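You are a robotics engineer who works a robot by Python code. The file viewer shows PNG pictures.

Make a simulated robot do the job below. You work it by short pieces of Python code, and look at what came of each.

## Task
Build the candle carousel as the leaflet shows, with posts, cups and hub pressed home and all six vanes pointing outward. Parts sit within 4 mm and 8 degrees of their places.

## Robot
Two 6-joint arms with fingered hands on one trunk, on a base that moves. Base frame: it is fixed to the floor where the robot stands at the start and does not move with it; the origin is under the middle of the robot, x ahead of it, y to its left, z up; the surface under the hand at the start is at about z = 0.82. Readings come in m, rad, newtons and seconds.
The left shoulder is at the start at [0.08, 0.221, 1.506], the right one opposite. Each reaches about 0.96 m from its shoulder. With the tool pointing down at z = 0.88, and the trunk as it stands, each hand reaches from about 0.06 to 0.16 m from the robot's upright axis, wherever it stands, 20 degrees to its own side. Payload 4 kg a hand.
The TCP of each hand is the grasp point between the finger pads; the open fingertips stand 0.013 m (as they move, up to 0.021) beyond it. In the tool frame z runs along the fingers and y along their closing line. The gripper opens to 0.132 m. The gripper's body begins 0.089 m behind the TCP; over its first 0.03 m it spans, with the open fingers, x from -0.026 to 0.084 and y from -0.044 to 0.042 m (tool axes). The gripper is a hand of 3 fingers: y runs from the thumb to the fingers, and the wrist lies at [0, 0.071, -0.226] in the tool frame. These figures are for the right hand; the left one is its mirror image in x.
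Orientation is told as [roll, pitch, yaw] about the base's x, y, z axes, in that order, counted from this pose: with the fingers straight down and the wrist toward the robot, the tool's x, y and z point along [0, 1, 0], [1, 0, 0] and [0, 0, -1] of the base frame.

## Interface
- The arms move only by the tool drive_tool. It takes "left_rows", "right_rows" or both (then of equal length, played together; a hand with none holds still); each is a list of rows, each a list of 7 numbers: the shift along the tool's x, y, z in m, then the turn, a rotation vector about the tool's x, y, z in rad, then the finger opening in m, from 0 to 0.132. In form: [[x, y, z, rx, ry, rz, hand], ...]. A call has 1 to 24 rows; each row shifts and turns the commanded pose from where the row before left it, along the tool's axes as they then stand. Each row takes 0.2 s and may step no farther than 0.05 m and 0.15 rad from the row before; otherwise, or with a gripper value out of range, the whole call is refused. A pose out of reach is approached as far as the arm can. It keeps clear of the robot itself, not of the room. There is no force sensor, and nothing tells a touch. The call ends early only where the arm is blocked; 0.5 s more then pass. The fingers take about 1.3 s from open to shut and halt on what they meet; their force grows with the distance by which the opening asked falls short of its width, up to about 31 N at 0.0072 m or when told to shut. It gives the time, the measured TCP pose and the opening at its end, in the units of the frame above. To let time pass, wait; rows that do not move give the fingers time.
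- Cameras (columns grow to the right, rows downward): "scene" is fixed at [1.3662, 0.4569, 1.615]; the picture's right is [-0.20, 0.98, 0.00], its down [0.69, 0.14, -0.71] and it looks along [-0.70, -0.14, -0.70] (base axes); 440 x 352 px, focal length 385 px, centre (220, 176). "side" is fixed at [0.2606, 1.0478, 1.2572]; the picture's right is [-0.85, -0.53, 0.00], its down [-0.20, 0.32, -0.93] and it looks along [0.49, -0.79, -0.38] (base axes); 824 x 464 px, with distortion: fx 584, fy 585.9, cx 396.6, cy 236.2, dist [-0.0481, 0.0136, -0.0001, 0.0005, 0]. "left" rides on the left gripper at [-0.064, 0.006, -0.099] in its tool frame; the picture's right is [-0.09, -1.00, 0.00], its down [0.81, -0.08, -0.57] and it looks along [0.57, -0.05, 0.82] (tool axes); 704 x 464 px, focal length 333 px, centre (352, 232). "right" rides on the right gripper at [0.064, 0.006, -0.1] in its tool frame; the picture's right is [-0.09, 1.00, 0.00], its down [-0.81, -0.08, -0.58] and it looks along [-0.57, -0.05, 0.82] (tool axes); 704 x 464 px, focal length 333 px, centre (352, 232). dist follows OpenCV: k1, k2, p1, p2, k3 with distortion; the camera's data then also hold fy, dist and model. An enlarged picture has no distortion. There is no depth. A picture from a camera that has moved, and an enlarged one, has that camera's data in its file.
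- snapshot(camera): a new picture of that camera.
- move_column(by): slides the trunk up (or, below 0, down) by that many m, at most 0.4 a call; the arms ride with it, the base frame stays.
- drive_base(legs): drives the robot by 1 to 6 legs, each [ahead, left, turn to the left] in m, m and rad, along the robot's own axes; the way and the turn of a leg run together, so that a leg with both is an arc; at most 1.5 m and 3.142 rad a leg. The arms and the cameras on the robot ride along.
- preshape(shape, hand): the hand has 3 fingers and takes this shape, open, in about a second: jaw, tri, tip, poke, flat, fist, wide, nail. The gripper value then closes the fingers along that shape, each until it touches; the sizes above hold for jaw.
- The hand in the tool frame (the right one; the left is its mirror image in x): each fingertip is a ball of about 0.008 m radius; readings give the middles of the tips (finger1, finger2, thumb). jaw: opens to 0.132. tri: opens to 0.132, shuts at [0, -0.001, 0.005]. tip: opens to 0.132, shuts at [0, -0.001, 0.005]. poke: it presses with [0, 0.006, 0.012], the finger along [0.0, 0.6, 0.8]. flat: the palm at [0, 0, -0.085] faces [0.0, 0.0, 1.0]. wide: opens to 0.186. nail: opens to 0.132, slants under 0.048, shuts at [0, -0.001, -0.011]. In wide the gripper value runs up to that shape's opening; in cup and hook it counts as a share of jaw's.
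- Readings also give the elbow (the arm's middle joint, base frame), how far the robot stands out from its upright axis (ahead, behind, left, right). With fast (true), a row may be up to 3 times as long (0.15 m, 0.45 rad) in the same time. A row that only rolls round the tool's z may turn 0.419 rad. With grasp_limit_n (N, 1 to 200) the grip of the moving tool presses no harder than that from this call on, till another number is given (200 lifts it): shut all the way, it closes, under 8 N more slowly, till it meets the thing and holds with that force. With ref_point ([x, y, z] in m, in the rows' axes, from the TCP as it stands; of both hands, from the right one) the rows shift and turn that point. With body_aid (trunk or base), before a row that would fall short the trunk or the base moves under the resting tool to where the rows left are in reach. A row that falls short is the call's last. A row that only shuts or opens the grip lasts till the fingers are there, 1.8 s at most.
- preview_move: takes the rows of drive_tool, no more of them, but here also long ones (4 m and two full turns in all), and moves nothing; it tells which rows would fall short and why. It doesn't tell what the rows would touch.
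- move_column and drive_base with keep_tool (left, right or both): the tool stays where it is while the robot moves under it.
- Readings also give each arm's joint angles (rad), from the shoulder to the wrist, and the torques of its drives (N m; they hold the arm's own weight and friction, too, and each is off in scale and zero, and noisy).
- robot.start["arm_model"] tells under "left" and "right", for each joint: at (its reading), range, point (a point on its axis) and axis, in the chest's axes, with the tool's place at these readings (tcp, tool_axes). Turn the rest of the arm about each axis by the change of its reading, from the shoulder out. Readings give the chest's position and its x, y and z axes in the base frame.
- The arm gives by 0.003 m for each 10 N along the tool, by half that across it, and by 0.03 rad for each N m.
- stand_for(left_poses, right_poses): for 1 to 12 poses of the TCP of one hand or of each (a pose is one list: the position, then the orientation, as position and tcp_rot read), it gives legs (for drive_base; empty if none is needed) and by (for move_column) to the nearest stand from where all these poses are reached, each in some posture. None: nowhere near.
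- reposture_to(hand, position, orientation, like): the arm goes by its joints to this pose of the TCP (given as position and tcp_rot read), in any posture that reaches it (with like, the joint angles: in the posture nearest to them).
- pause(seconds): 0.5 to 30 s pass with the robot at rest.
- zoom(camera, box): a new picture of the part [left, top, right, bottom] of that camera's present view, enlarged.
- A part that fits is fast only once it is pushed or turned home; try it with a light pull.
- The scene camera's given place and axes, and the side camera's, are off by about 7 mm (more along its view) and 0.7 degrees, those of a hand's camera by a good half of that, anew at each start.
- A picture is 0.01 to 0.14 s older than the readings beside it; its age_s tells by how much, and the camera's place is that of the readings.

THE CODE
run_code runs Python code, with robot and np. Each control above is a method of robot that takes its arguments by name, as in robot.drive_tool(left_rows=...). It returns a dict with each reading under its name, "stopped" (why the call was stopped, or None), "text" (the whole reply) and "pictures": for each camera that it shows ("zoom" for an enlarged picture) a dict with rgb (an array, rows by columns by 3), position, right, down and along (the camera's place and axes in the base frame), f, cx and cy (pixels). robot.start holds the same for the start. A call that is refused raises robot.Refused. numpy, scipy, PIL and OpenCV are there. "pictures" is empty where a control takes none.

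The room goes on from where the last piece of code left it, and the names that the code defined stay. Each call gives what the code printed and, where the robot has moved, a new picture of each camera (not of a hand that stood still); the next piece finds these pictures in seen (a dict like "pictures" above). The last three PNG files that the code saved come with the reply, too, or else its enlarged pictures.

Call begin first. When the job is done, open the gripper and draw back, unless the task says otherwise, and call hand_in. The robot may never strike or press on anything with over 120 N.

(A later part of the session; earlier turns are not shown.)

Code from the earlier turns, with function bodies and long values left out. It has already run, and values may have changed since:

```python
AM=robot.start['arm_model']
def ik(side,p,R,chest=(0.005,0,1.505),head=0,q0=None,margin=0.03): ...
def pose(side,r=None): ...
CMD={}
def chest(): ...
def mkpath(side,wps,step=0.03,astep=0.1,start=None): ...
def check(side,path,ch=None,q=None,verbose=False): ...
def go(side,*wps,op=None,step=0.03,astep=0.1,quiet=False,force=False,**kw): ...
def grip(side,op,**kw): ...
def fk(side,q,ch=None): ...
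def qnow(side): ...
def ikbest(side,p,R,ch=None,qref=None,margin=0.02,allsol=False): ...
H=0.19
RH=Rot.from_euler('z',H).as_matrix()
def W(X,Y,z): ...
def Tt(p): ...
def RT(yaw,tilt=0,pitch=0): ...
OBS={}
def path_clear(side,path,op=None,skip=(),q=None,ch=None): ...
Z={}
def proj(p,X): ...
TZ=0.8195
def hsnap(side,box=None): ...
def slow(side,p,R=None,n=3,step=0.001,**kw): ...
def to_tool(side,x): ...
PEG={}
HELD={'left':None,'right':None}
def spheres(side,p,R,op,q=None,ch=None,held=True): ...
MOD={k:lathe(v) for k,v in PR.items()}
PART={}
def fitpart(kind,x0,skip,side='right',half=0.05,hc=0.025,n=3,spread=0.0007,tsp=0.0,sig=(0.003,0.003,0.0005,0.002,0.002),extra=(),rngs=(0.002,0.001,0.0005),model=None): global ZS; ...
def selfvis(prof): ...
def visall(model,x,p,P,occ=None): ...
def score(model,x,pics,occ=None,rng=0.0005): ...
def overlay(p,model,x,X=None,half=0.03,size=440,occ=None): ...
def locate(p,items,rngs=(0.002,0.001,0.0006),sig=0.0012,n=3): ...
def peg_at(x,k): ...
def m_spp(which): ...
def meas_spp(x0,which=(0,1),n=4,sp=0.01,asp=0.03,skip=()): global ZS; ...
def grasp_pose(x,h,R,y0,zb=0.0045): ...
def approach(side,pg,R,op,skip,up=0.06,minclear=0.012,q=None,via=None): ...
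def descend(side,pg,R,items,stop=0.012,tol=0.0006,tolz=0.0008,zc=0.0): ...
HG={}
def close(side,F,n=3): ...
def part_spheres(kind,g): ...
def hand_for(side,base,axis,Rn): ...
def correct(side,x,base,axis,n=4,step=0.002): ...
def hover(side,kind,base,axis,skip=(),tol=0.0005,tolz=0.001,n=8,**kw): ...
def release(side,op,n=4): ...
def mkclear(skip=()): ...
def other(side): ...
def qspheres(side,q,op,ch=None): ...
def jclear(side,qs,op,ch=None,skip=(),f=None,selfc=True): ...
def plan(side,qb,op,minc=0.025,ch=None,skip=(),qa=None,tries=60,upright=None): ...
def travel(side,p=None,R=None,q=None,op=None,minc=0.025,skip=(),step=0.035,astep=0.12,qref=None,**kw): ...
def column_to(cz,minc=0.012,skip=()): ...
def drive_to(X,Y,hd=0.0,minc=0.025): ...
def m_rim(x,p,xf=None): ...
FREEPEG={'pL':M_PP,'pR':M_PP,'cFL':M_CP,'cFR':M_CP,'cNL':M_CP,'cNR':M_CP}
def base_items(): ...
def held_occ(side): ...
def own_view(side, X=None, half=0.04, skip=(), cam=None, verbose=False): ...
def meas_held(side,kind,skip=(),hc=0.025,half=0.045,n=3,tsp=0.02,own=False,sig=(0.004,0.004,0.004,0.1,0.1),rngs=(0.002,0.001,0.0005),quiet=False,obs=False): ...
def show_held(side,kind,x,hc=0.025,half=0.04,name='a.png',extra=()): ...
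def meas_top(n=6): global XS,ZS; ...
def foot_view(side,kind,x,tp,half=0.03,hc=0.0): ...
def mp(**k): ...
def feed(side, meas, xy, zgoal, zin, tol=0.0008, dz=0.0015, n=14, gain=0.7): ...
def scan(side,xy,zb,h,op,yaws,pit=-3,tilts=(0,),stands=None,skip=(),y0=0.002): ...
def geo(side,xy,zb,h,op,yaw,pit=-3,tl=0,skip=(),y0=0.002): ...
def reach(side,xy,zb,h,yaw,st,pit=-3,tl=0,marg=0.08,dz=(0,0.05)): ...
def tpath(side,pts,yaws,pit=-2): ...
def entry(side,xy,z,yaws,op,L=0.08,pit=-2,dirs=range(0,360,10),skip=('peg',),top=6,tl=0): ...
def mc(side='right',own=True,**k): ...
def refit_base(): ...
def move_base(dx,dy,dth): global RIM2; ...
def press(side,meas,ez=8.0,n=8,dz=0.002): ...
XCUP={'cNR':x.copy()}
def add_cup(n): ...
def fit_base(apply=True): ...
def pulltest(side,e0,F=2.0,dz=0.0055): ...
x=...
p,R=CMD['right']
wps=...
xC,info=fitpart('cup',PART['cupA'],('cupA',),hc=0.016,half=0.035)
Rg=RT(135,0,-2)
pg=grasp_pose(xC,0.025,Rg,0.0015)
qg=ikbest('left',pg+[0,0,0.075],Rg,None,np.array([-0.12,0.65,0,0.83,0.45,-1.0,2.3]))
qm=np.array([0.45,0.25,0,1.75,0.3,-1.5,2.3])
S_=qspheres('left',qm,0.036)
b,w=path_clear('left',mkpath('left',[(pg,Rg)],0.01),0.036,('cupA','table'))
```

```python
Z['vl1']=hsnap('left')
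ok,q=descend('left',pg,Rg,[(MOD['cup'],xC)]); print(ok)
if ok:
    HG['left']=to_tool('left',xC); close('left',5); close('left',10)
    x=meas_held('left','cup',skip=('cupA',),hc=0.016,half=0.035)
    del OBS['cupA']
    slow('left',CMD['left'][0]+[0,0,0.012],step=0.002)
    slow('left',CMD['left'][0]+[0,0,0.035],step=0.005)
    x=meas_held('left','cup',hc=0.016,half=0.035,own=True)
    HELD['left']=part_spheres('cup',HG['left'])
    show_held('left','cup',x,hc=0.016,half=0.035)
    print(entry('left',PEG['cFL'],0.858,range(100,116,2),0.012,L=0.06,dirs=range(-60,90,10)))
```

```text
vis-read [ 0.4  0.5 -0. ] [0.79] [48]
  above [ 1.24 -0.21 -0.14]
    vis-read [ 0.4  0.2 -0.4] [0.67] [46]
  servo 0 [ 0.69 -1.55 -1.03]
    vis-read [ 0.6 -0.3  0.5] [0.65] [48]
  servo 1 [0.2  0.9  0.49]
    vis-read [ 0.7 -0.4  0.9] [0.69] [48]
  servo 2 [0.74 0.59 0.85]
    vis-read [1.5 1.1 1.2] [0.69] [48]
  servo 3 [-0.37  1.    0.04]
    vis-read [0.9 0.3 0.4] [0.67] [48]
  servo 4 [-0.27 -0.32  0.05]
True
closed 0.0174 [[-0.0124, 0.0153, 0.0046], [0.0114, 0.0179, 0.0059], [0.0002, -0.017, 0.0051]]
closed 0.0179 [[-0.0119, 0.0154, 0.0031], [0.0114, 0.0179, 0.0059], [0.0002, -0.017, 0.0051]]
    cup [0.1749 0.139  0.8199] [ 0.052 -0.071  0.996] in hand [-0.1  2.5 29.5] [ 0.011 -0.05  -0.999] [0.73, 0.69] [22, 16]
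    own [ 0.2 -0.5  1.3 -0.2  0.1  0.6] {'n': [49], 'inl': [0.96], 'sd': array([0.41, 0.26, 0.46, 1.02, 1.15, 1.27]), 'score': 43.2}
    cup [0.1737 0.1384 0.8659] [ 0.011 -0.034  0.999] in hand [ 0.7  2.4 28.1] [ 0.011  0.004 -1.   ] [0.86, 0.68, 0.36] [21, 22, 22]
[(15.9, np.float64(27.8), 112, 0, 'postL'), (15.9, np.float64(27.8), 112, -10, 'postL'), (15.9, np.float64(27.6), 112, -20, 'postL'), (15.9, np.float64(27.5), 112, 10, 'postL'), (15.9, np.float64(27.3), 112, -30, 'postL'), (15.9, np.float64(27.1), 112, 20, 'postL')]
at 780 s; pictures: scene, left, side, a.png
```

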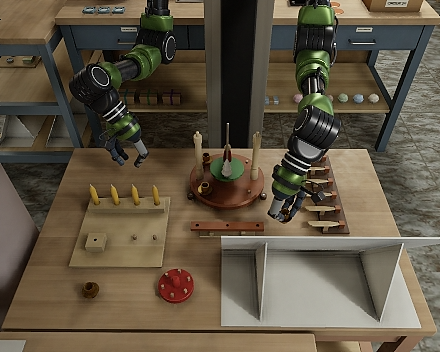

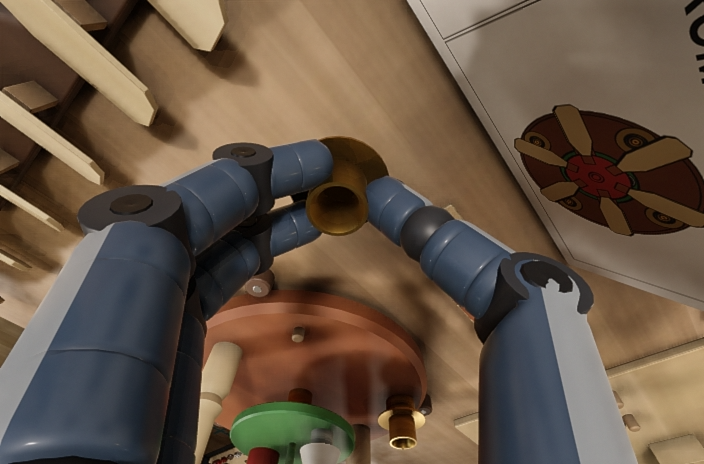

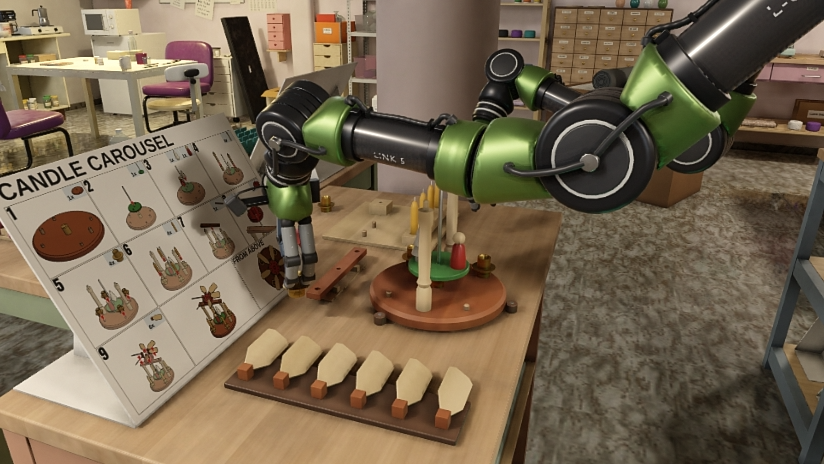

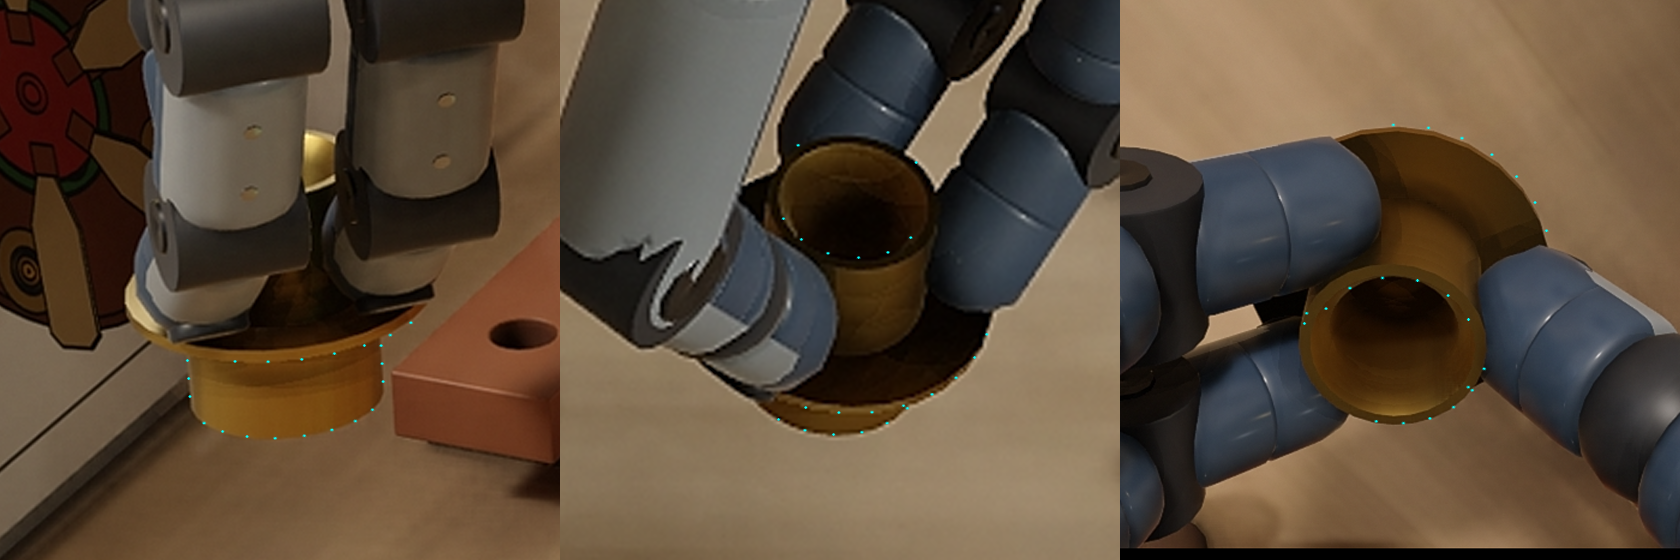

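```python
T_=Tt(PEG['cFL'])
column_to(1.46)
wps=tpath('left',[(0.125,0.07,0.885),(T_[0]+0.04,T_[1],0.865)],[112,111])
wp2=tpath('left',[(T_[0]+0.012,T_[1],0.859)],[111])
path=mkpath('left',wps+wp2+tpath('left',[(T_[0],T_[1],0.858),(T_[0],T_[1],0.836)],[111,111]),0.01); print(check('left',path)[:2], path_clear('left',path,0.018,('peg','base','table')))
b,w=path_clear('left',mkpath('left',wps,0.01),0.018,('peg',)); print(b,w)
ml=lambda **k:mc('left',**k)
if b[0]>0.018:
    go('left',*wps,step=0.015); go('left',*wp2,step=0.004)
    fit_base()
    x=ml(); show_held('left','cup',x,hc=0.012,half=0.035)
```

```text
column clear (0.05178934699195345, 'bar')
chest [0.0964, 0.2485, 1.4577] [-0.711, 0.129]
(np.float64(1.9247148234327016e-09), np.float64(0.04648540298773263)) ((0.015, 'postL', 20), np.float64(1.9247148234327016e-09))
(0.025, 'base', 12) 1.9247148234327016e-09
left at [0.7141 0.3951 0.8945] err mm/deg [-1.    0.47  1.39] [-0.11  0.34  0.23] open 0.0134
left at [0.6879 0.3896 0.8892] err mm/deg [0.3  0.26 2.09] [-0.2   0.28  0.22] open 0.0139
base moved mm [ 0.01 -0.03] deg -0.03 [0.65, 0.86] [166, 173]
  cup [0.0763 0.0562 0.8598] [-0.014 -0.002  1.   ] hand [ 1.2  2.1 29.4] err [0.3 0.3 2.1] 0.0139
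at 786 s; pictures: scene, right, left, side, a.png
```

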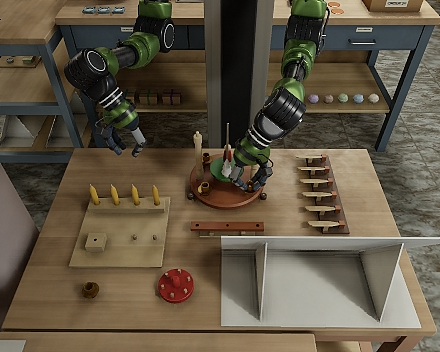

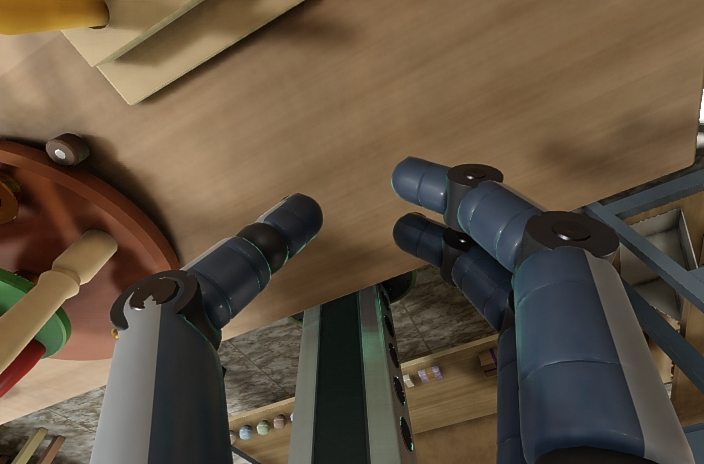

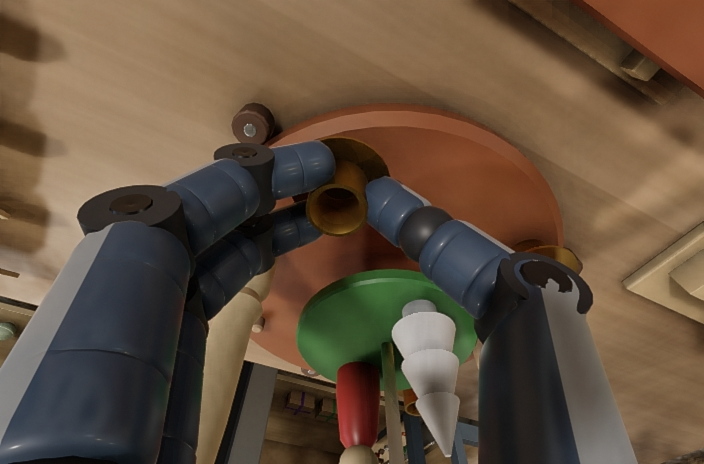

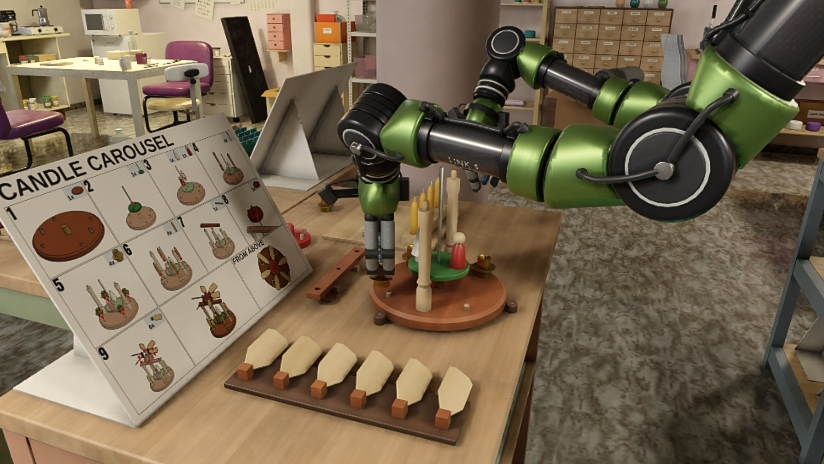

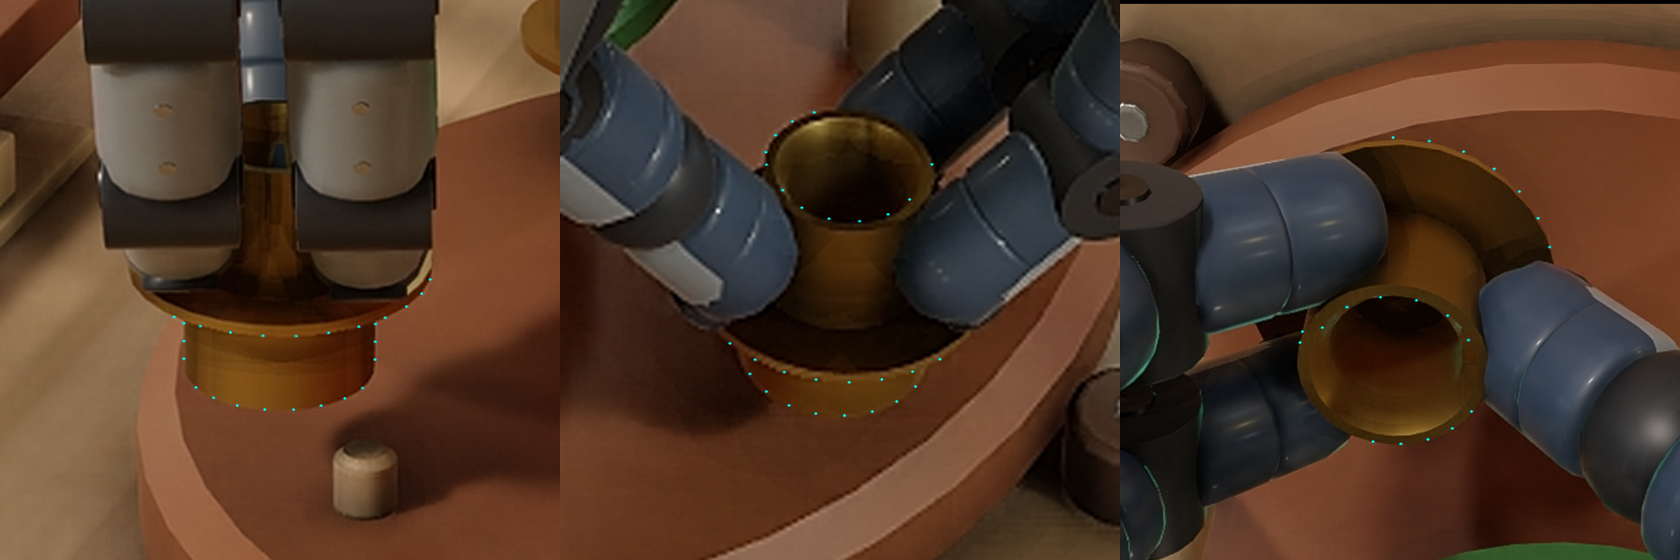

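```python
FREEPEG.pop('cFL'); OBS.pop('pegcFL')
tp=np.r_[PEG['cFL'][:2],0.854]
slow('left',CMD['left'][0]+tp-x[:3],step=0.002)
ok,x=feed('left',ml,PEG['cFL'],0.851,0.8470,tol=0.0007,n=18)
print(ok)
if ok:
    close('left',16)
    x=press('left',ml,ez=7.5)
    show_held('left','cup',x,hc=0.012,half=0.035,name='b.png')
    pulltest('left',0.002)
    x,info=fitpart('cup',x,(),hc=0.016,half=0.035,tsp=0.01,sig=(0.004,0.004,0.004,0.1,0.1),extra=[own_view('left',x[:3]+[0,0,0.016],0.035)]); print(Tt(x[:3]),x[3:],info['inl'])
show_held('left','cup',x,hc=0.012,half=0.035)
```

```text
cup [0.065  0.0555 0.8529] [-0.011  0.     1.   ] hand [ 0.6  1.8 30. ] err [ 0.4 -0.7  1.6] 0.0139
  cup [0.065  0.0566 0.853 ] [-0.01 -0.    1.  ] hand [ 0.3  3.  29. ] err [ 1.  -1.4  0.7] 0.0139
  cup [0.0641 0.0573 0.8522] [-0.01  -0.004  1.   ] hand [ 0.2  2.8 28.2] err [ 0.1 -0.7  0.6] 0.0139
  cup [0.0638 0.0566 0.8512] [-0.006  0.001  1.   ] hand [ 0.1  2.1 29. ] err [-0.8 -0.4  0.4] 0.0139
  cup [0.0651 0.0559 0.8513] [-0.014  0.003  1.   ] hand [ 0.7  2.1 29.5] err [ 0.6 -0.6  1. ] 0.0139
  cup [0.064  0.056  0.8516] [-0.01   0.001  1.   ] hand [ 1.1  3.3 30.4] err [ 0.9 -1.8  2.1] 0.0139
  cup [0.065  0.0567 0.8522] [-0.011  0.     1.   ] hand [ 0.   2.4 29.2] err [ 0.  -1.1  1.6] 0.0139
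  cup [0.0634 0.0576 0.8505] [0.011 0.017 1.   ] hand [ 1.1  3.  29.2] err [-0.3 -0.3  1.4] 0.0139
  cup [0.0652 0.056  0.8508] [-0.012 -0.     1.   ] hand [ 1.1  2.1 28.2] err [ 0.5 -0.2 -0.4] 0.0139
  cup [0.065  0.0553 0.8507] [-0.01   0.004  1.   ] hand [ 1.2  2.  28.1] err [ 0.9 -0.9 -0.5] 0.0139
  cup [0.0638 0.0568 0.8508] [-0.007 -0.     1.   ] hand [ 0.2  2.1 28.3] err [-0.8 -1.1 -0.2] 0.0139
  cup [0.0638 0.057  0.8517] [-0.003  0.005  1.   ] hand [ 1.   3.4 29.4] err [-0.  -1.5  1.7] 0.0139
  cup [0.0648 0.0569 0.8511] [-0.014 -0.002  1.   ] hand [-0.2  3.2 29. ] err [-0.7 -1.5  0.8] 0.0139
  cup [0.0649 0.0563 0.8495] [-0.009 -0.002  1.   ] hand [ 0.2  2.7 28.4] err [-0.4 -1.2  0.1] 0.0139
  cup [0.064  0.0569 0.8476] [-0.008 -0.     1.   ] hand [ 0.1  2.4 28.1] err [-1.4 -0.6 -0.6] 0.0139
  cup [0.0639 0.0566 0.8476] [-0.004 -0.003  1.   ] hand [ 0.1  2.5 28.1] err [-1.8 -0.7  0.9] 0.0139
  cup [0.0639 0.0572 0.8462] [ 0.058 -0.005  0.998] hand [ 1.4  3.1 28. ] err [-0.9 -0.   0.9] 0.0133
True
closed 0.0132 [[-0.0122, 0.0122, 0.0044], [0.0122, 0.0149, 0.0044], [0.0002, -0.0145, 0.0017]]
  cup [0.0648 0.0565 0.844 ] [ 0.014 -0.026  1.   ] hand [ 1.2  3.4 28.9] err [ 0.1 -0.9  1.6] 0.0132
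  cup [0.0647 0.0566 0.8425] [ 0.002 -0.011  1.   ] hand [ 1.1  2.1 29.4] err [-0.9  0.3  2.6] 0.0132
  cup [0.0646 0.0567 0.8425] [ 0.005 -0.01   1.   ] hand [ 1.2  2.3 29.2] err [-0.7  0.2  4.3] 0.0137
  cup [0.0647 0.0566 0.8425] [ 0.001 -0.011  1.   ] hand [ 1.1  2.4 29.1] err [-0.7  0.1  6.3] 0.014
  cup [0.0647 0.0566 0.8424] [ 0.002 -0.011  1.   ] hand [ 1.2  2.4 29. ] err [-0.7  0.1  8.1] 0.0141
  cup [0.0647 0.0567 0.8425] [ 0.003 -0.013  1.   ] hand [ 1.2  2.6 28.9] err [-0.6  0.1  8.1] 0.0143
closed 0.0127 [[-0.0122, 0.0133, 0.0043], [0.0123, 0.0147, 0.0048], [-0.0009, -0.0139, 0.0036]]
hand rose 3.5 err [-0.6 -0.1  0.6] 0.0119
[0.0648 0.0565 0.8425] [-0.0008 -0.0114] [0.93, 0.76, 0.48]
at 812 s; pictures: scene, left, side, b.png, a.png
```

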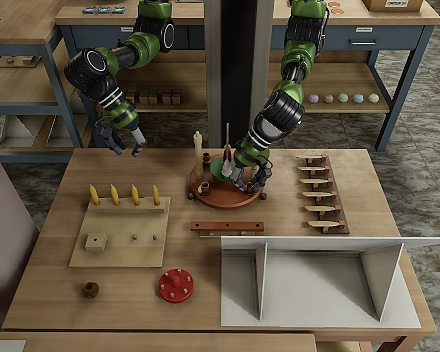

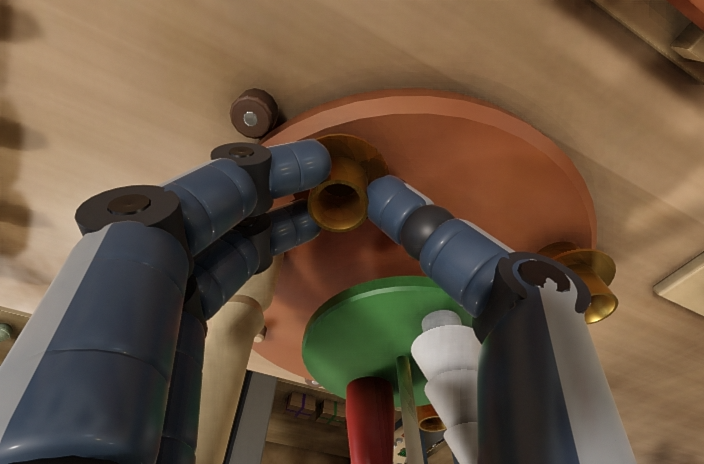

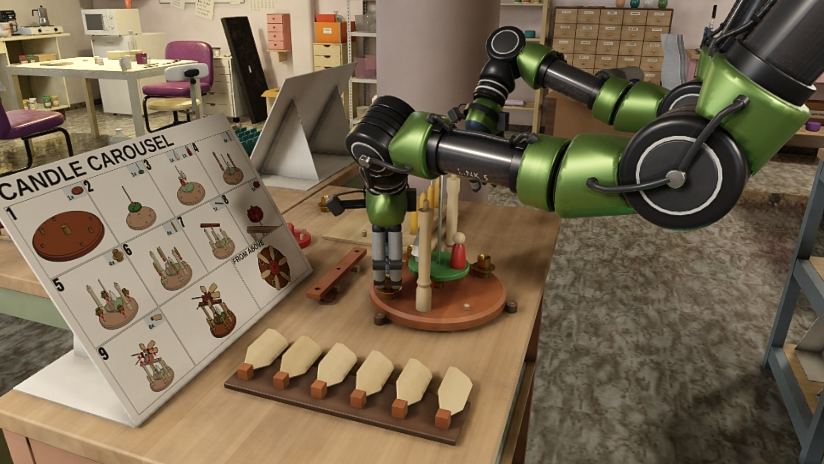

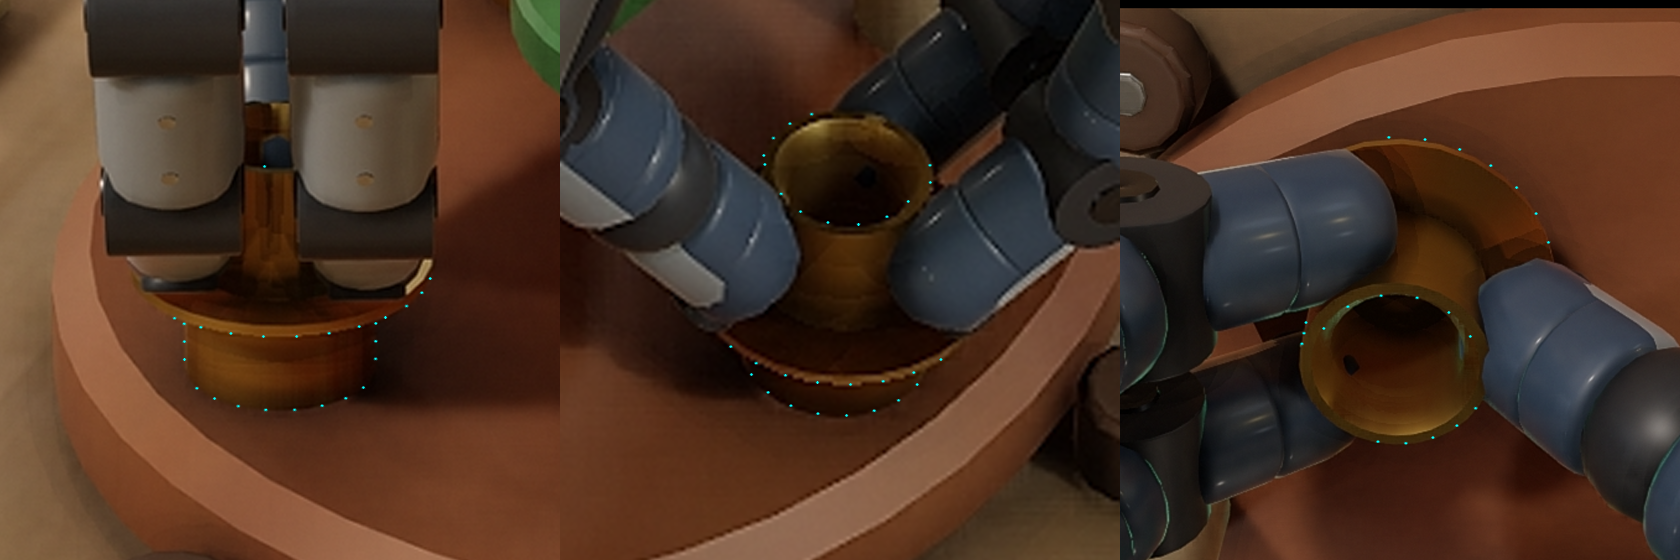

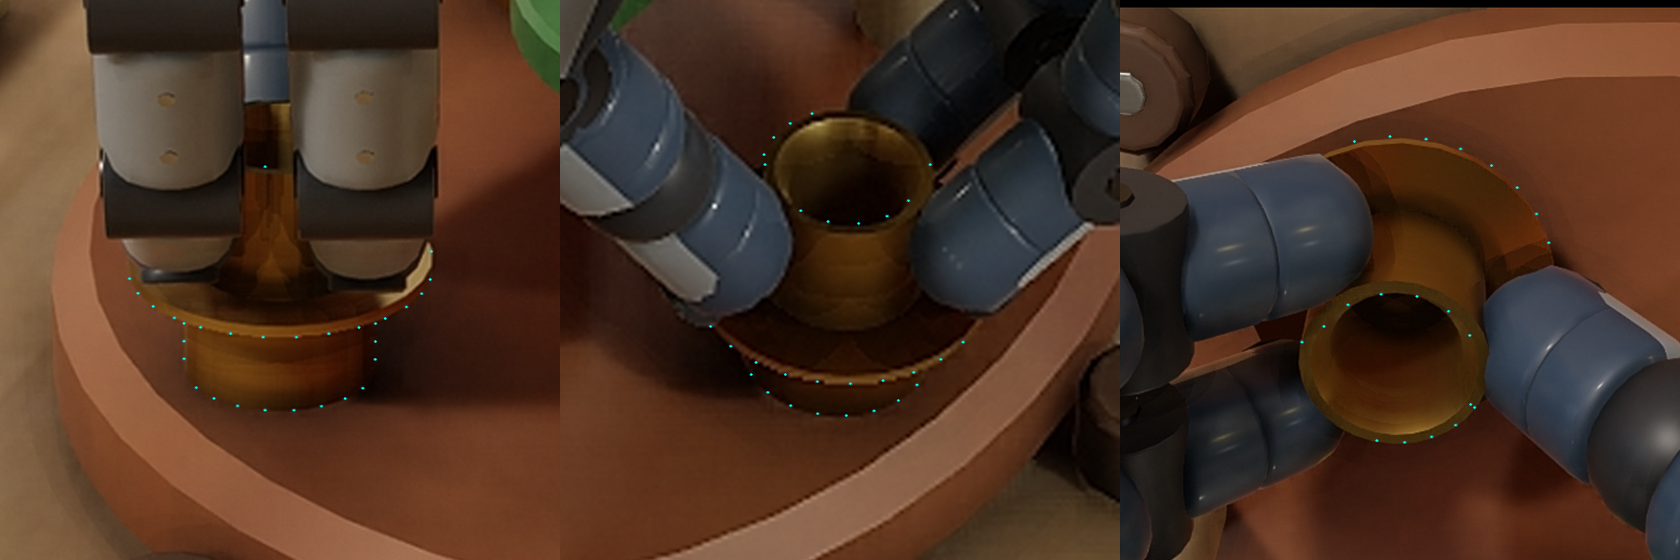

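```python
XCUP['cFL']=x.copy()
release('left',0.026); grip('left',0.026,grasp_limit_n=200,quiet=True)
slow('left',CMD['left'][0]+[0,0,0.02],step=0.003); add_cup('cFL')
p,R=CMD['left']; wps=[(p+RH@np.array([0.04,0,0.01]),R),(p+RH@np.array([0.05,0.04,0.05]),R),(W(0.11,0.25,0.92),RT(110,0,-2))]
print(check('left',mkpath('left',wps,0.005))[:2],path_clear('left',mkpath('left',wps,0.005),0.026))
go('left',wps[0],step=0.005); go('left',*wps[1:],step=0.02,op=0.1)
Z['vl2']=hsnap('left')
print([ (k,Tt(OBS[k][0]).round(3),Tt(OBS[k][1]).round(3),OBS[k][2]) for k in ('v0','v5')])
```

```text
(np.float64(4.0354063476274346e-08), np.float64(0.042814368526209234)) ((0.0095, 'cupcFL', 1), np.float64(4.0354063476274346e-08))
left at [0.7159 0.3944 0.9051] err mm/deg [-0.6  -0.66  0.2 ] [-0.06  0.37  0.17] open 0.0266
left at [0.6805 0.5861 0.9212] err mm/deg [-1.31 -1.18  1.2 ] [-0.44  0.07 -0.27] open 0.1001
[('v0', array([-0.088,  0.284,  0.837]), array([-0.088,  0.209,  0.843]), 0.016), ('v5', array([0.161, 0.288, 0.837]), array([0.161, 0.213, 0.843]), 0.016)]
at 821 s; pictures: scene, left, side
```

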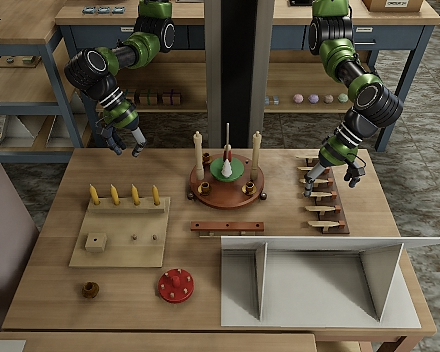

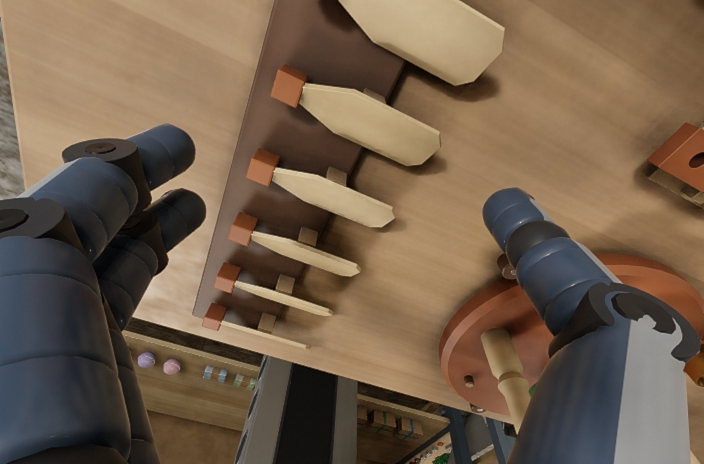

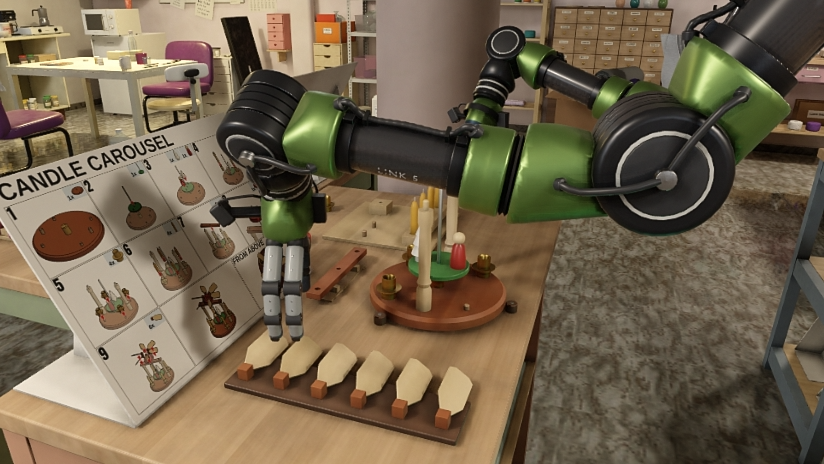

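```python
go('left',(W(0.0,0.29,0.93),RT(125,0,-2)),step=0.025); Z['vl3']=hsnap('left')
travel('left',q=qm,op=0.06,minc=0.05)
QPARK_L=np.array([1.55,0.11,0,2.0,0.3,-1.6,2.2])
travel('left',q=QPARK_L,minc=0.06)
xC=PART['cupD'].copy()
for st in [(-0.43,0.031,1.25),(-0.43,0.031,1.3),(-0.44,-0.07,1.3),(-0.43,0.031,1.33)]:
    print(st,[(yw,reach('right',xC,TZ,0.025,yw,st,dz=(0,0.04),marg=0.05) is not None) for yw in (110,125,140,155)])
print(qnow('right').round(2))
```

```text
left at [0.5674 0.6068 0.9308] err mm/deg [1.17 1.02 0.8 ] [-0.08  0.25 -0.09] open 0.1001
travel 1 clear 0.064 v2
left at [0.535  0.7873 0.9819] err mm/deg [-1.56 -0.91 -1.35] [-0.5   0.08  0.08] open 0.0602
travel 1 clear 0.15 table
left at [0.0397 0.9318 1.0031] err mm/deg [-1.13  0.98 -1.9 ] [-0.26 -0.01  0.18] open 0.0599
(-0.43, 0.031, 1.25) [(110, True), (125, True), (140, True), (155, True)]
(-0.43, 0.031, 1.3) [(110, False), (125, True), (140, True), (155, True)]
(-0.44, -0.07, 1.3) [(110, False), (125, False), (140, True), (155, True)]
(-0.43, 0.031, 1.33) [(110, False), (125, False), (140, True), (155, True)]
[ 0.32  0.22  0.    1.66  0.68 -1.79  1.79]
at 829 s; pictures: scene, left, side
```

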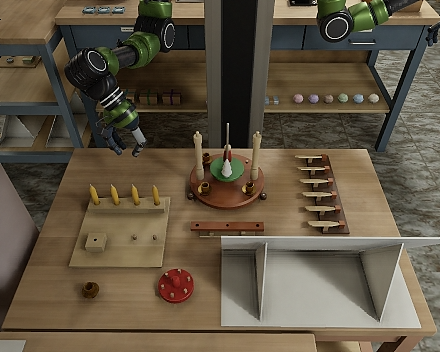

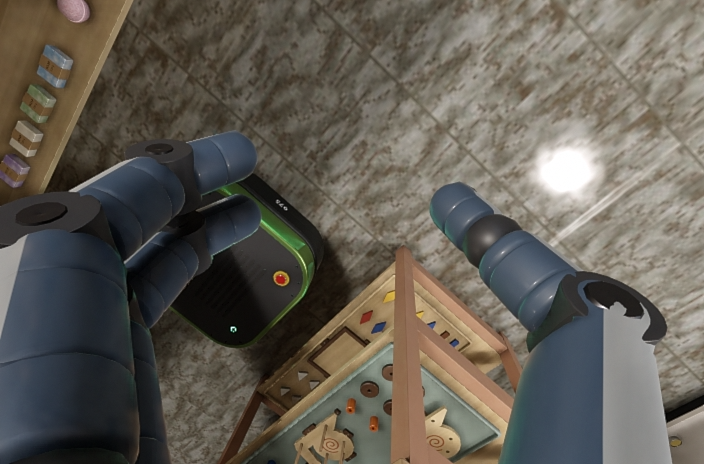

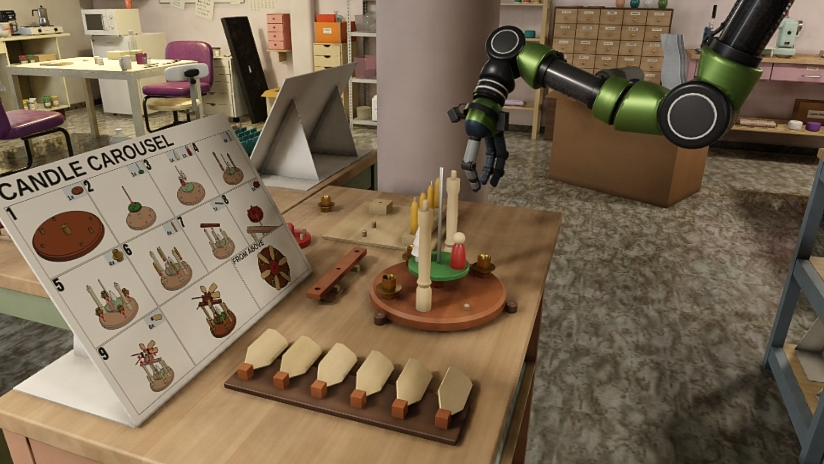

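```python
Rg=RT(138,0,-2); pg=grasp_pose(xC,0.025,Rg,0.0015)
chF=(W(-0.43,0.031,1.30),H)
qh=ikbest('right',pg+[0,0,0.07],Rg,chF,np.array([0,0.6,0,0.9,-0.4,-1.2,-2.2])); print(qh.round(2))
go('right',(W(0.0,-0.27,1.0),CMD['right'][1]),step=0.02) if False else None
travel('right',q=qh,op=0.036,minc=0.05)
drive_to(-0.43,0.031)
column_to(1.30)
print(Tt(pose('right')[0]))
```

```text
[ 0.11  0.95  0.    0.82 -0.39 -1.24 -2.49]
travel 2 clear 0.056 w3
right at [0.9277 0.0754 1.0763] err mm/deg [-1.56  2.02 -0.37] [ 0.02 -0.41  0.18] open 0.0342
drive clear (0.1309683328145999, 'pillar')
robot [-0.4295  0.0309  1.4566] 0.006 None
column clear (0.053063810636841374, 'cupD')
chest [0.1937, 0.2712, 1.3007] [-0.553, 0.287]
[ 0.3581 -0.2989  0.9208]
at 845 s; pictures: scene, right, left, side
```

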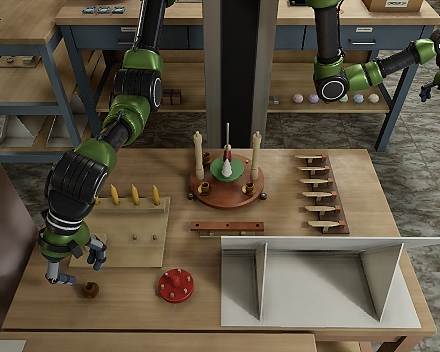

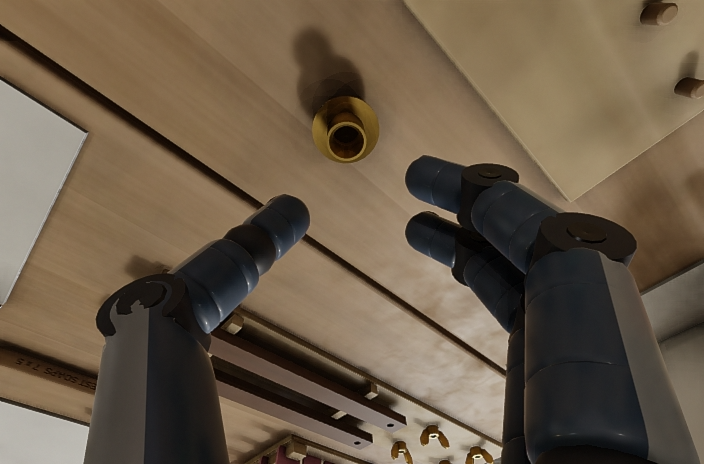

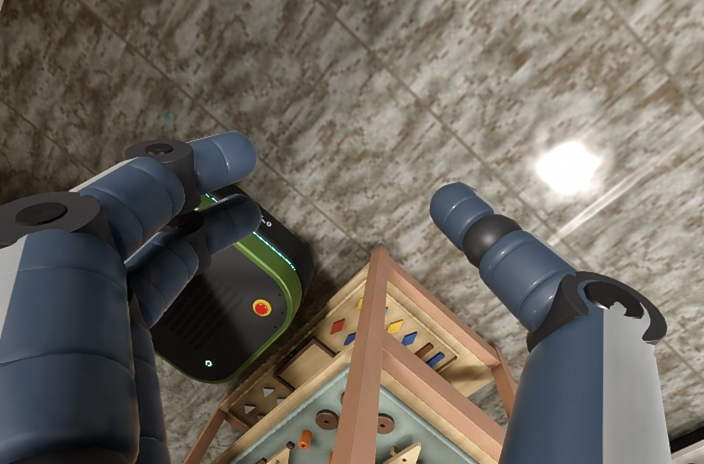

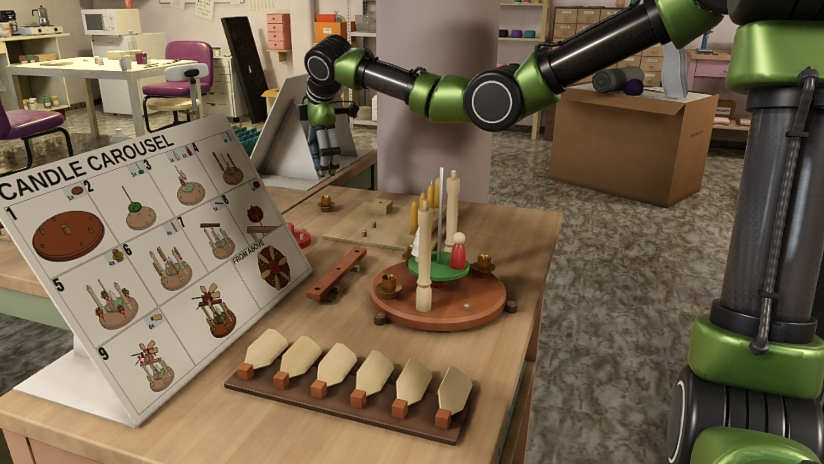

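```python
xC,info=fitpart('cup',xC,('cupD',),hc=0.016,half=0.035); print(Tt(xC[:3]),info['inl'])
pg=grasp_pose(xC,0.025,Rg,0.002)
print(path_clear('right',mkpath('right',[(pg,Rg)],0.01),0.036,('cupD','table')))
ok,q=descend('right',pg,Rg,[(MOD['cup'],xC)]); print(ok)
if ok:
    HG['right']=to_tool('right',xC); close('right',5); close('right',10)
    x=meas_held('right','cup',skip=('cupD',),hc=0.016,half=0.035)
    del OBS['cupD']
    slow('right',CMD['right'][0]+[0,0,0.012],step=0.002)
    slow('right',CMD['right'][0]+[0,0,0.035],step=0.005)
    x=meas_held('right','cup',hc=0.016,half=0.035)
    HELD['right']=part_spheres('cup',HG['right'])
    show_held('right','cup',x,hc=0.016,half=0.035)
    print(entry('right',PEG['cNL'],0.858,range(66,84,2),0.012,L=0.06,dirs=range(120,240,10)))
```

```text
[ 0.3558 -0.3037  0.8198] [0.89, 0.8]
((0.0686, 'holder', 7), np.float64(1.6204523709086513e-08))
    vis-read [-0.6 -0.6  1. ] [0.84] [50]
  above [-1.2   0.52 -0.65]
    vis-read [-0.4 -0.3  0.8] [0.78] [46]
  servo 0 [-0.44 -1.03 -0.86]
    vis-read [ 0.5 -1.7  1.2] [0.73] [48]
  servo 1 [ 0.15  0.72 -0.76]
    vis-read [ 0.6 -0.6  0.1] [0.73] [48]
  servo 2 [-0.63  0.76 -0.2 ]
    vis-read [-0.9 -0.5  0.3] [0.78] [46]
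  servo 3 [-0.19 -0.78  0.07]
    vis-read [-0.9 -0.3 -0.5] [0.77] [47]
  servo 4 [ 0.34 -0.17  0.37]
True
closed 0.0135 [[0.0122, 0.0132, 0.0053], [-0.0127, 0.0139, 0.0043], [-0.0005, -0.0167, 0.0039]]
closed 0.0124 [[0.0122, 0.0132, 0.0053], [-0.0108, 0.0125, 0.005], [0.0003, -0.0147, 0.0043]]
    cup [ 0.3559 -0.3038  0.82  ] [ 0.019 -0.004  1.   ] in hand [ 1.   2.  30.1] [-0.007  0.016 -1.   ] [0.7, 0.96] [30, 25]
    cup [ 0.3558 -0.3037  0.8667] [0.025 0.001 1.   ] in hand [ 1.2  1.5 28.9] [-0.015  0.015 -1.   ] [0.8, 0.8] [30, 25]
[(15.9, np.float64(27.8), 72, 190, 'postL'), (15.9, np.float64(27.7), 72, 200, 'postL'), (15.9, np.float64(27.7), 72, 180, 'postL'), (15.9, np.float64(27.4), 72, 170, 'postL'), (15.9, np.float64(27.2), 72, 210, 'postL'), (15.9, np.float64(27.0), 72, 160, 'postL')]
at 863 s; pictures: scene, right, side, a.png
```

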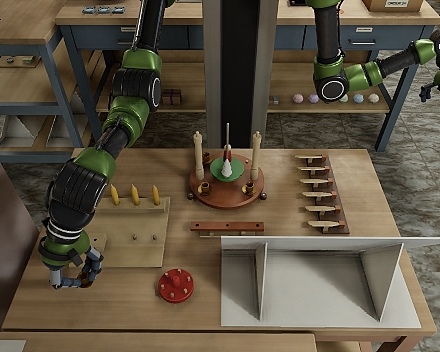

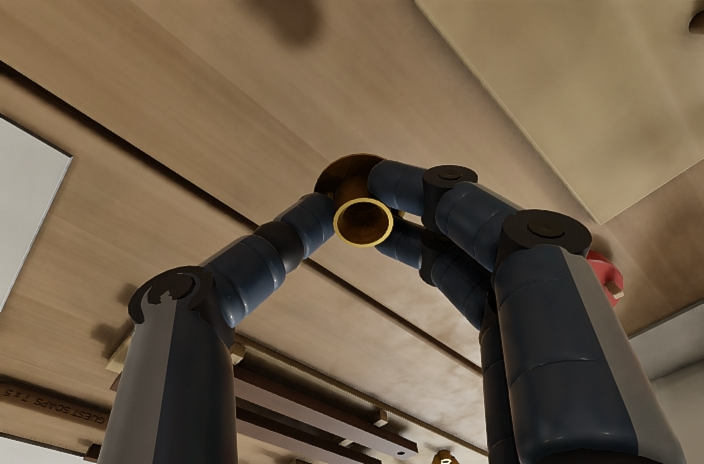

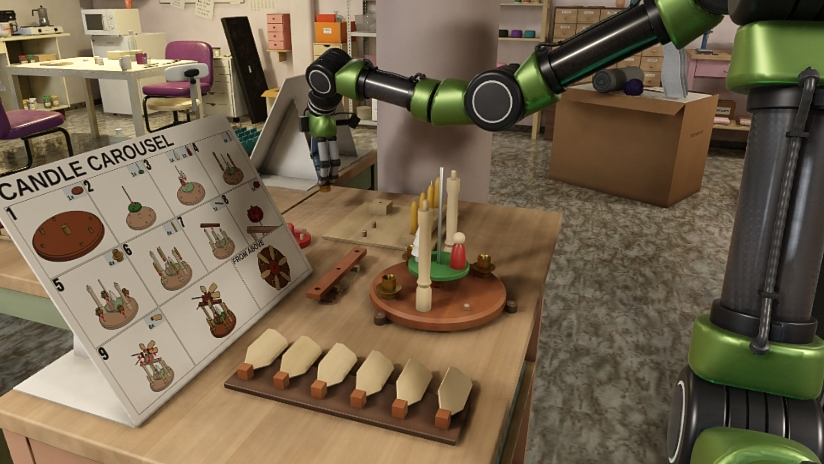

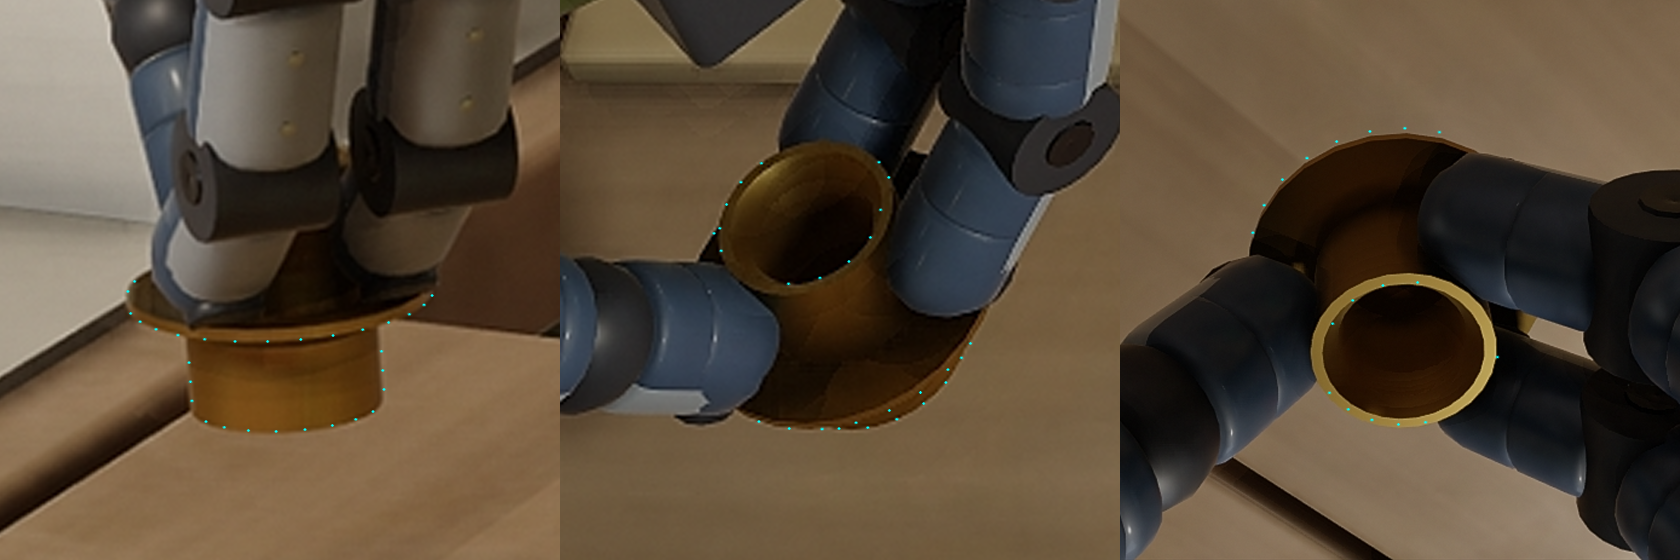

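```python
T_=Tt(PEG['cNL'])
def ikpath(side,poses,st,q0,op=0.012,skip=('peg','base','table'),marg=0.03):
    ch=(W(*st[:3]),H+(st[3] if len(st)>3 else 0)); q=q0; w=0; f=mkclear(skip); b=(9,''); mm=9
    rg=np.array(AM[side]['range'])
    for p,R in poses:
        q,e=ik(side,p,R,ch[0],ch[1],q,margin=0.0); w=max(w,e); b=min(b,f(spheres(side,p,R,op,q,ch)))
        m=np.minimum(q-rg[:,0],rg[:,1]-q); m[2]=9; mm=min(mm,m.min())
    return round(w,4),round(mm,2),(round(b[0],3),b[1]),q.round(2)
poses=tpath('right',[(-0.125,-0.03,0.92),(-0.115,0.03,0.90),(T_[0]-0.04,T_[1]-0.004,0.865),(T_[0],T_[1],0.858),(T_[0],T_[1],0.834)],[100,85,73,73,73])
for st in [(-0.58,0.031,1.55),(-0.60,0.031,1.55),(-0.62,0.06,1.55),(-0.60,0.08,1.57),(-0.63,0.031,1.53),(-0.63,0.1,1.53)]:
    print(st,ikpath('right',poses,st,np.array([-0.5,0.1,0,1.6,-0.6,-1.8,-1.5])))
```

```text
(-0.58, 0.031, 1.55) (np.float64(0.0029), np.float64(0.04), (0.015, 'postL'), array([-0.58,  0.78,  0.  ,  0.21, -0.42, -1.54, -0.55]))
(-0.6, 0.031, 1.55) (np.float64(0.0119), np.float64(0.07), (0.015, 'postL'), array([-0.56,  0.79,  0.  ,  0.21, -0.43, -1.51, -0.57]))
(-0.62, 0.06, 1.55) (np.float64(0.0133), np.float64(0.11), (0.015, 'postL'), array([-0.5 ,  0.79,  0.  ,  0.21, -0.47, -1.48, -0.61]))
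(-0.6, 0.08, 1.57) (np.float64(0.0078), np.float64(0.14), (0.015, 'postL'), array([-0.49,  0.75,  0.  ,  0.21, -0.47, -1.46, -0.61]))
(-0.63, 0.031, 1.53) (np.float64(0.0174), np.float64(0.07), (0.015, 'postL'), array([-0.53,  0.83,  0.  ,  0.21, -0.45, -1.51, -0.6 ]))
(-0.63, 0.1, 1.53) (np.float64(0.0), np.float64(0.1), (0.015, 'postL'), array([-0.43,  0.78,  0.  ,  0.26, -0.5 , -1.54, -0.7 ]))
at 863 s; pictures: none, as the robot has not moved
```

```python
for st in [(X,Y,z) for X in (-0.57,-0.60,-0.63) for Y in (0.1,0.16,0.22) for z in (1.52,1.55)]:
    print(st,ikpath('right',poses,st,np.array([-0.5,0.1,0,1.6,-0.6,-1.8,-1.5])))
```

```text
(-0.57, 0.1, 1.52) (np.float64(0.0018), np.float64(0.0), (0.015, 'postL'), array([-0.48,  0.42,  0.  ,  0.95, -0.5 , -1.85, -0.81]))
(-0.57, 0.1, 1.55) (np.float64(0.0), np.float64(0.06), (0.015, 'postL'), array([-0.48,  0.47,  0.  ,  0.78, -0.48, -1.74, -0.75]))
(-0.57, 0.16, 1.52) (np.float64(0.0), np.float64(0.04), (0.015, 'postL'), array([-0.37,  0.33,  0.  ,  1.08, -0.55, -1.83, -0.93]))
(-0.57, 0.16, 1.55) (np.float64(0.0), np.float64(0.11), (0.015, 'postL'), array([-0.37,  0.37,  0.  ,  0.94, -0.53, -1.74, -0.87]))
(-0.57, 0.22, 1.52) (np.float64(0.0), np.float64(0.09), (0.015, 'postL'), array([-0.25,  0.27,  0.  ,  1.17, -0.59, -1.79, -1.05]))
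(-0.57, 0.22, 1.55) (np.float64(0.0), np.float64(0.17), (0.015, 'postL'), array([-0.25,  0.3 ,  0.  ,  1.04, -0.58, -1.71, -0.99]))
(-0.6, 0.1, 1.52) (np.float64(0.0), np.float64(0.03), (0.015, 'postL'), array([-0.46,  0.53,  0.  ,  0.77, -0.5 , -1.77, -0.8 ]))
(-0.6, 0.1, 1.55) (np.float64(0.0), np.float64(0.1), (0.015, 'postL'), array([-0.46,  0.61,  0.  ,  0.52, -0.49, -1.63, -0.72]))
(-0.6, 0.16, 1.52) (np.float64(0.0), np.float64(0.07), (0.015, 'postL'), array([-0.35,  0.43,  0.  ,  0.93, -0.55, -1.78, -0.92]))
(-0.6, 0.16, 1.55) (np.float64(0.0), np.float64(0.15), (0.015, 'postL'), array([-0.35,  0.48,  0.  ,  0.76, -0.54, -1.67, -0.85]))
(-0.6, 0.22, 1.52) (np.float64(0.0), np.float64(0.12), (0.015, 'postL'), array([-0.24,  0.37,  0.  ,  1.03, -0.59, -1.75, -1.03]))
(-0.6, 0.22, 1.55) (np.float64(0.0), np.float64(0.2), (0.015, 'postL'), array([-0.24,  0.41,  0.  ,  0.88, -0.58, -1.65, -0.97]))
(-0.63, 0.1, 1.52) (np.float64(0.0), np.float64(0.07), (0.015, 'postL'), array([-0.43,  0.69,  0.  ,  0.48, -0.5 , -1.65, -0.75]))
(-0.63, 0.1, 1.55) (np.float64(0.0084), np.float64(0.15), (0.015, 'postL'), array([-0.43,  0.78,  0.  ,  0.21, -0.5 , -1.47, -0.66]))
(-0.63, 0.16, 1.52) (np.float64(0.0), np.float64(0.12), (0.015, 'postL'), array([-0.33,  0.55,  0.  ,  0.73, -0.55, -1.7 , -0.89]))
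(-0.63, 0.16, 1.55) (np.float64(0.0), np.float64(0.19), (0.015, 'postL'), array([-0.33,  0.65,  0.  ,  0.45, -0.54, -1.55, -0.8 ]))
(-0.63, 0.22, 1.52) (np.float64(0.0), np.float64(0.16), (0.015, 'postL'), array([-0.22,  0.48,  0.  ,  0.85, -0.59, -1.69, -1.01]))
(-0.63, 0.22, 1.55) (np.float64(0.0), np.float64(0.24), (0.015, 'postL'), array([-0.22,  0.54,  0.  ,  0.65, -0.59, -1.57, -0.93]))
at 863 s; pictures: none, as the robot has not moved
```

```python
print(np.array(AM['left']['range']))
hp=hsnap('left'); im=hp['rgb'].copy()
import cv2
for X in (-0.8,-0.6,-0.4,-0.2):
    for Y in (0.5,0.7,0.9,1.1):
        u=proj(hp,W(X,Y,0.0))[0]
        if 0<u[0]<704 and 0<u[1]<464: cv2.circle(im,(int(u[0]),int(u[1])),3,(0,255,255),-1); cv2.putText(im,f'{X},{Y}',(int(u[0])+3,int(u[1])),0,0.4,(255,255,0),1)
from PIL import Image
Image.fromarray(im).save('a.png')
```

```text
[[-1.8675  1.8675]
 [-1.1519  2.1642]
 [ 0.      0.    ]
 [ 0.0349  2.5656]
 [-2.8623  2.8623]
 [-2.0071  2.0071]
 [-3.002   3.002 ]]
at 863 s; pictures: a.png
```

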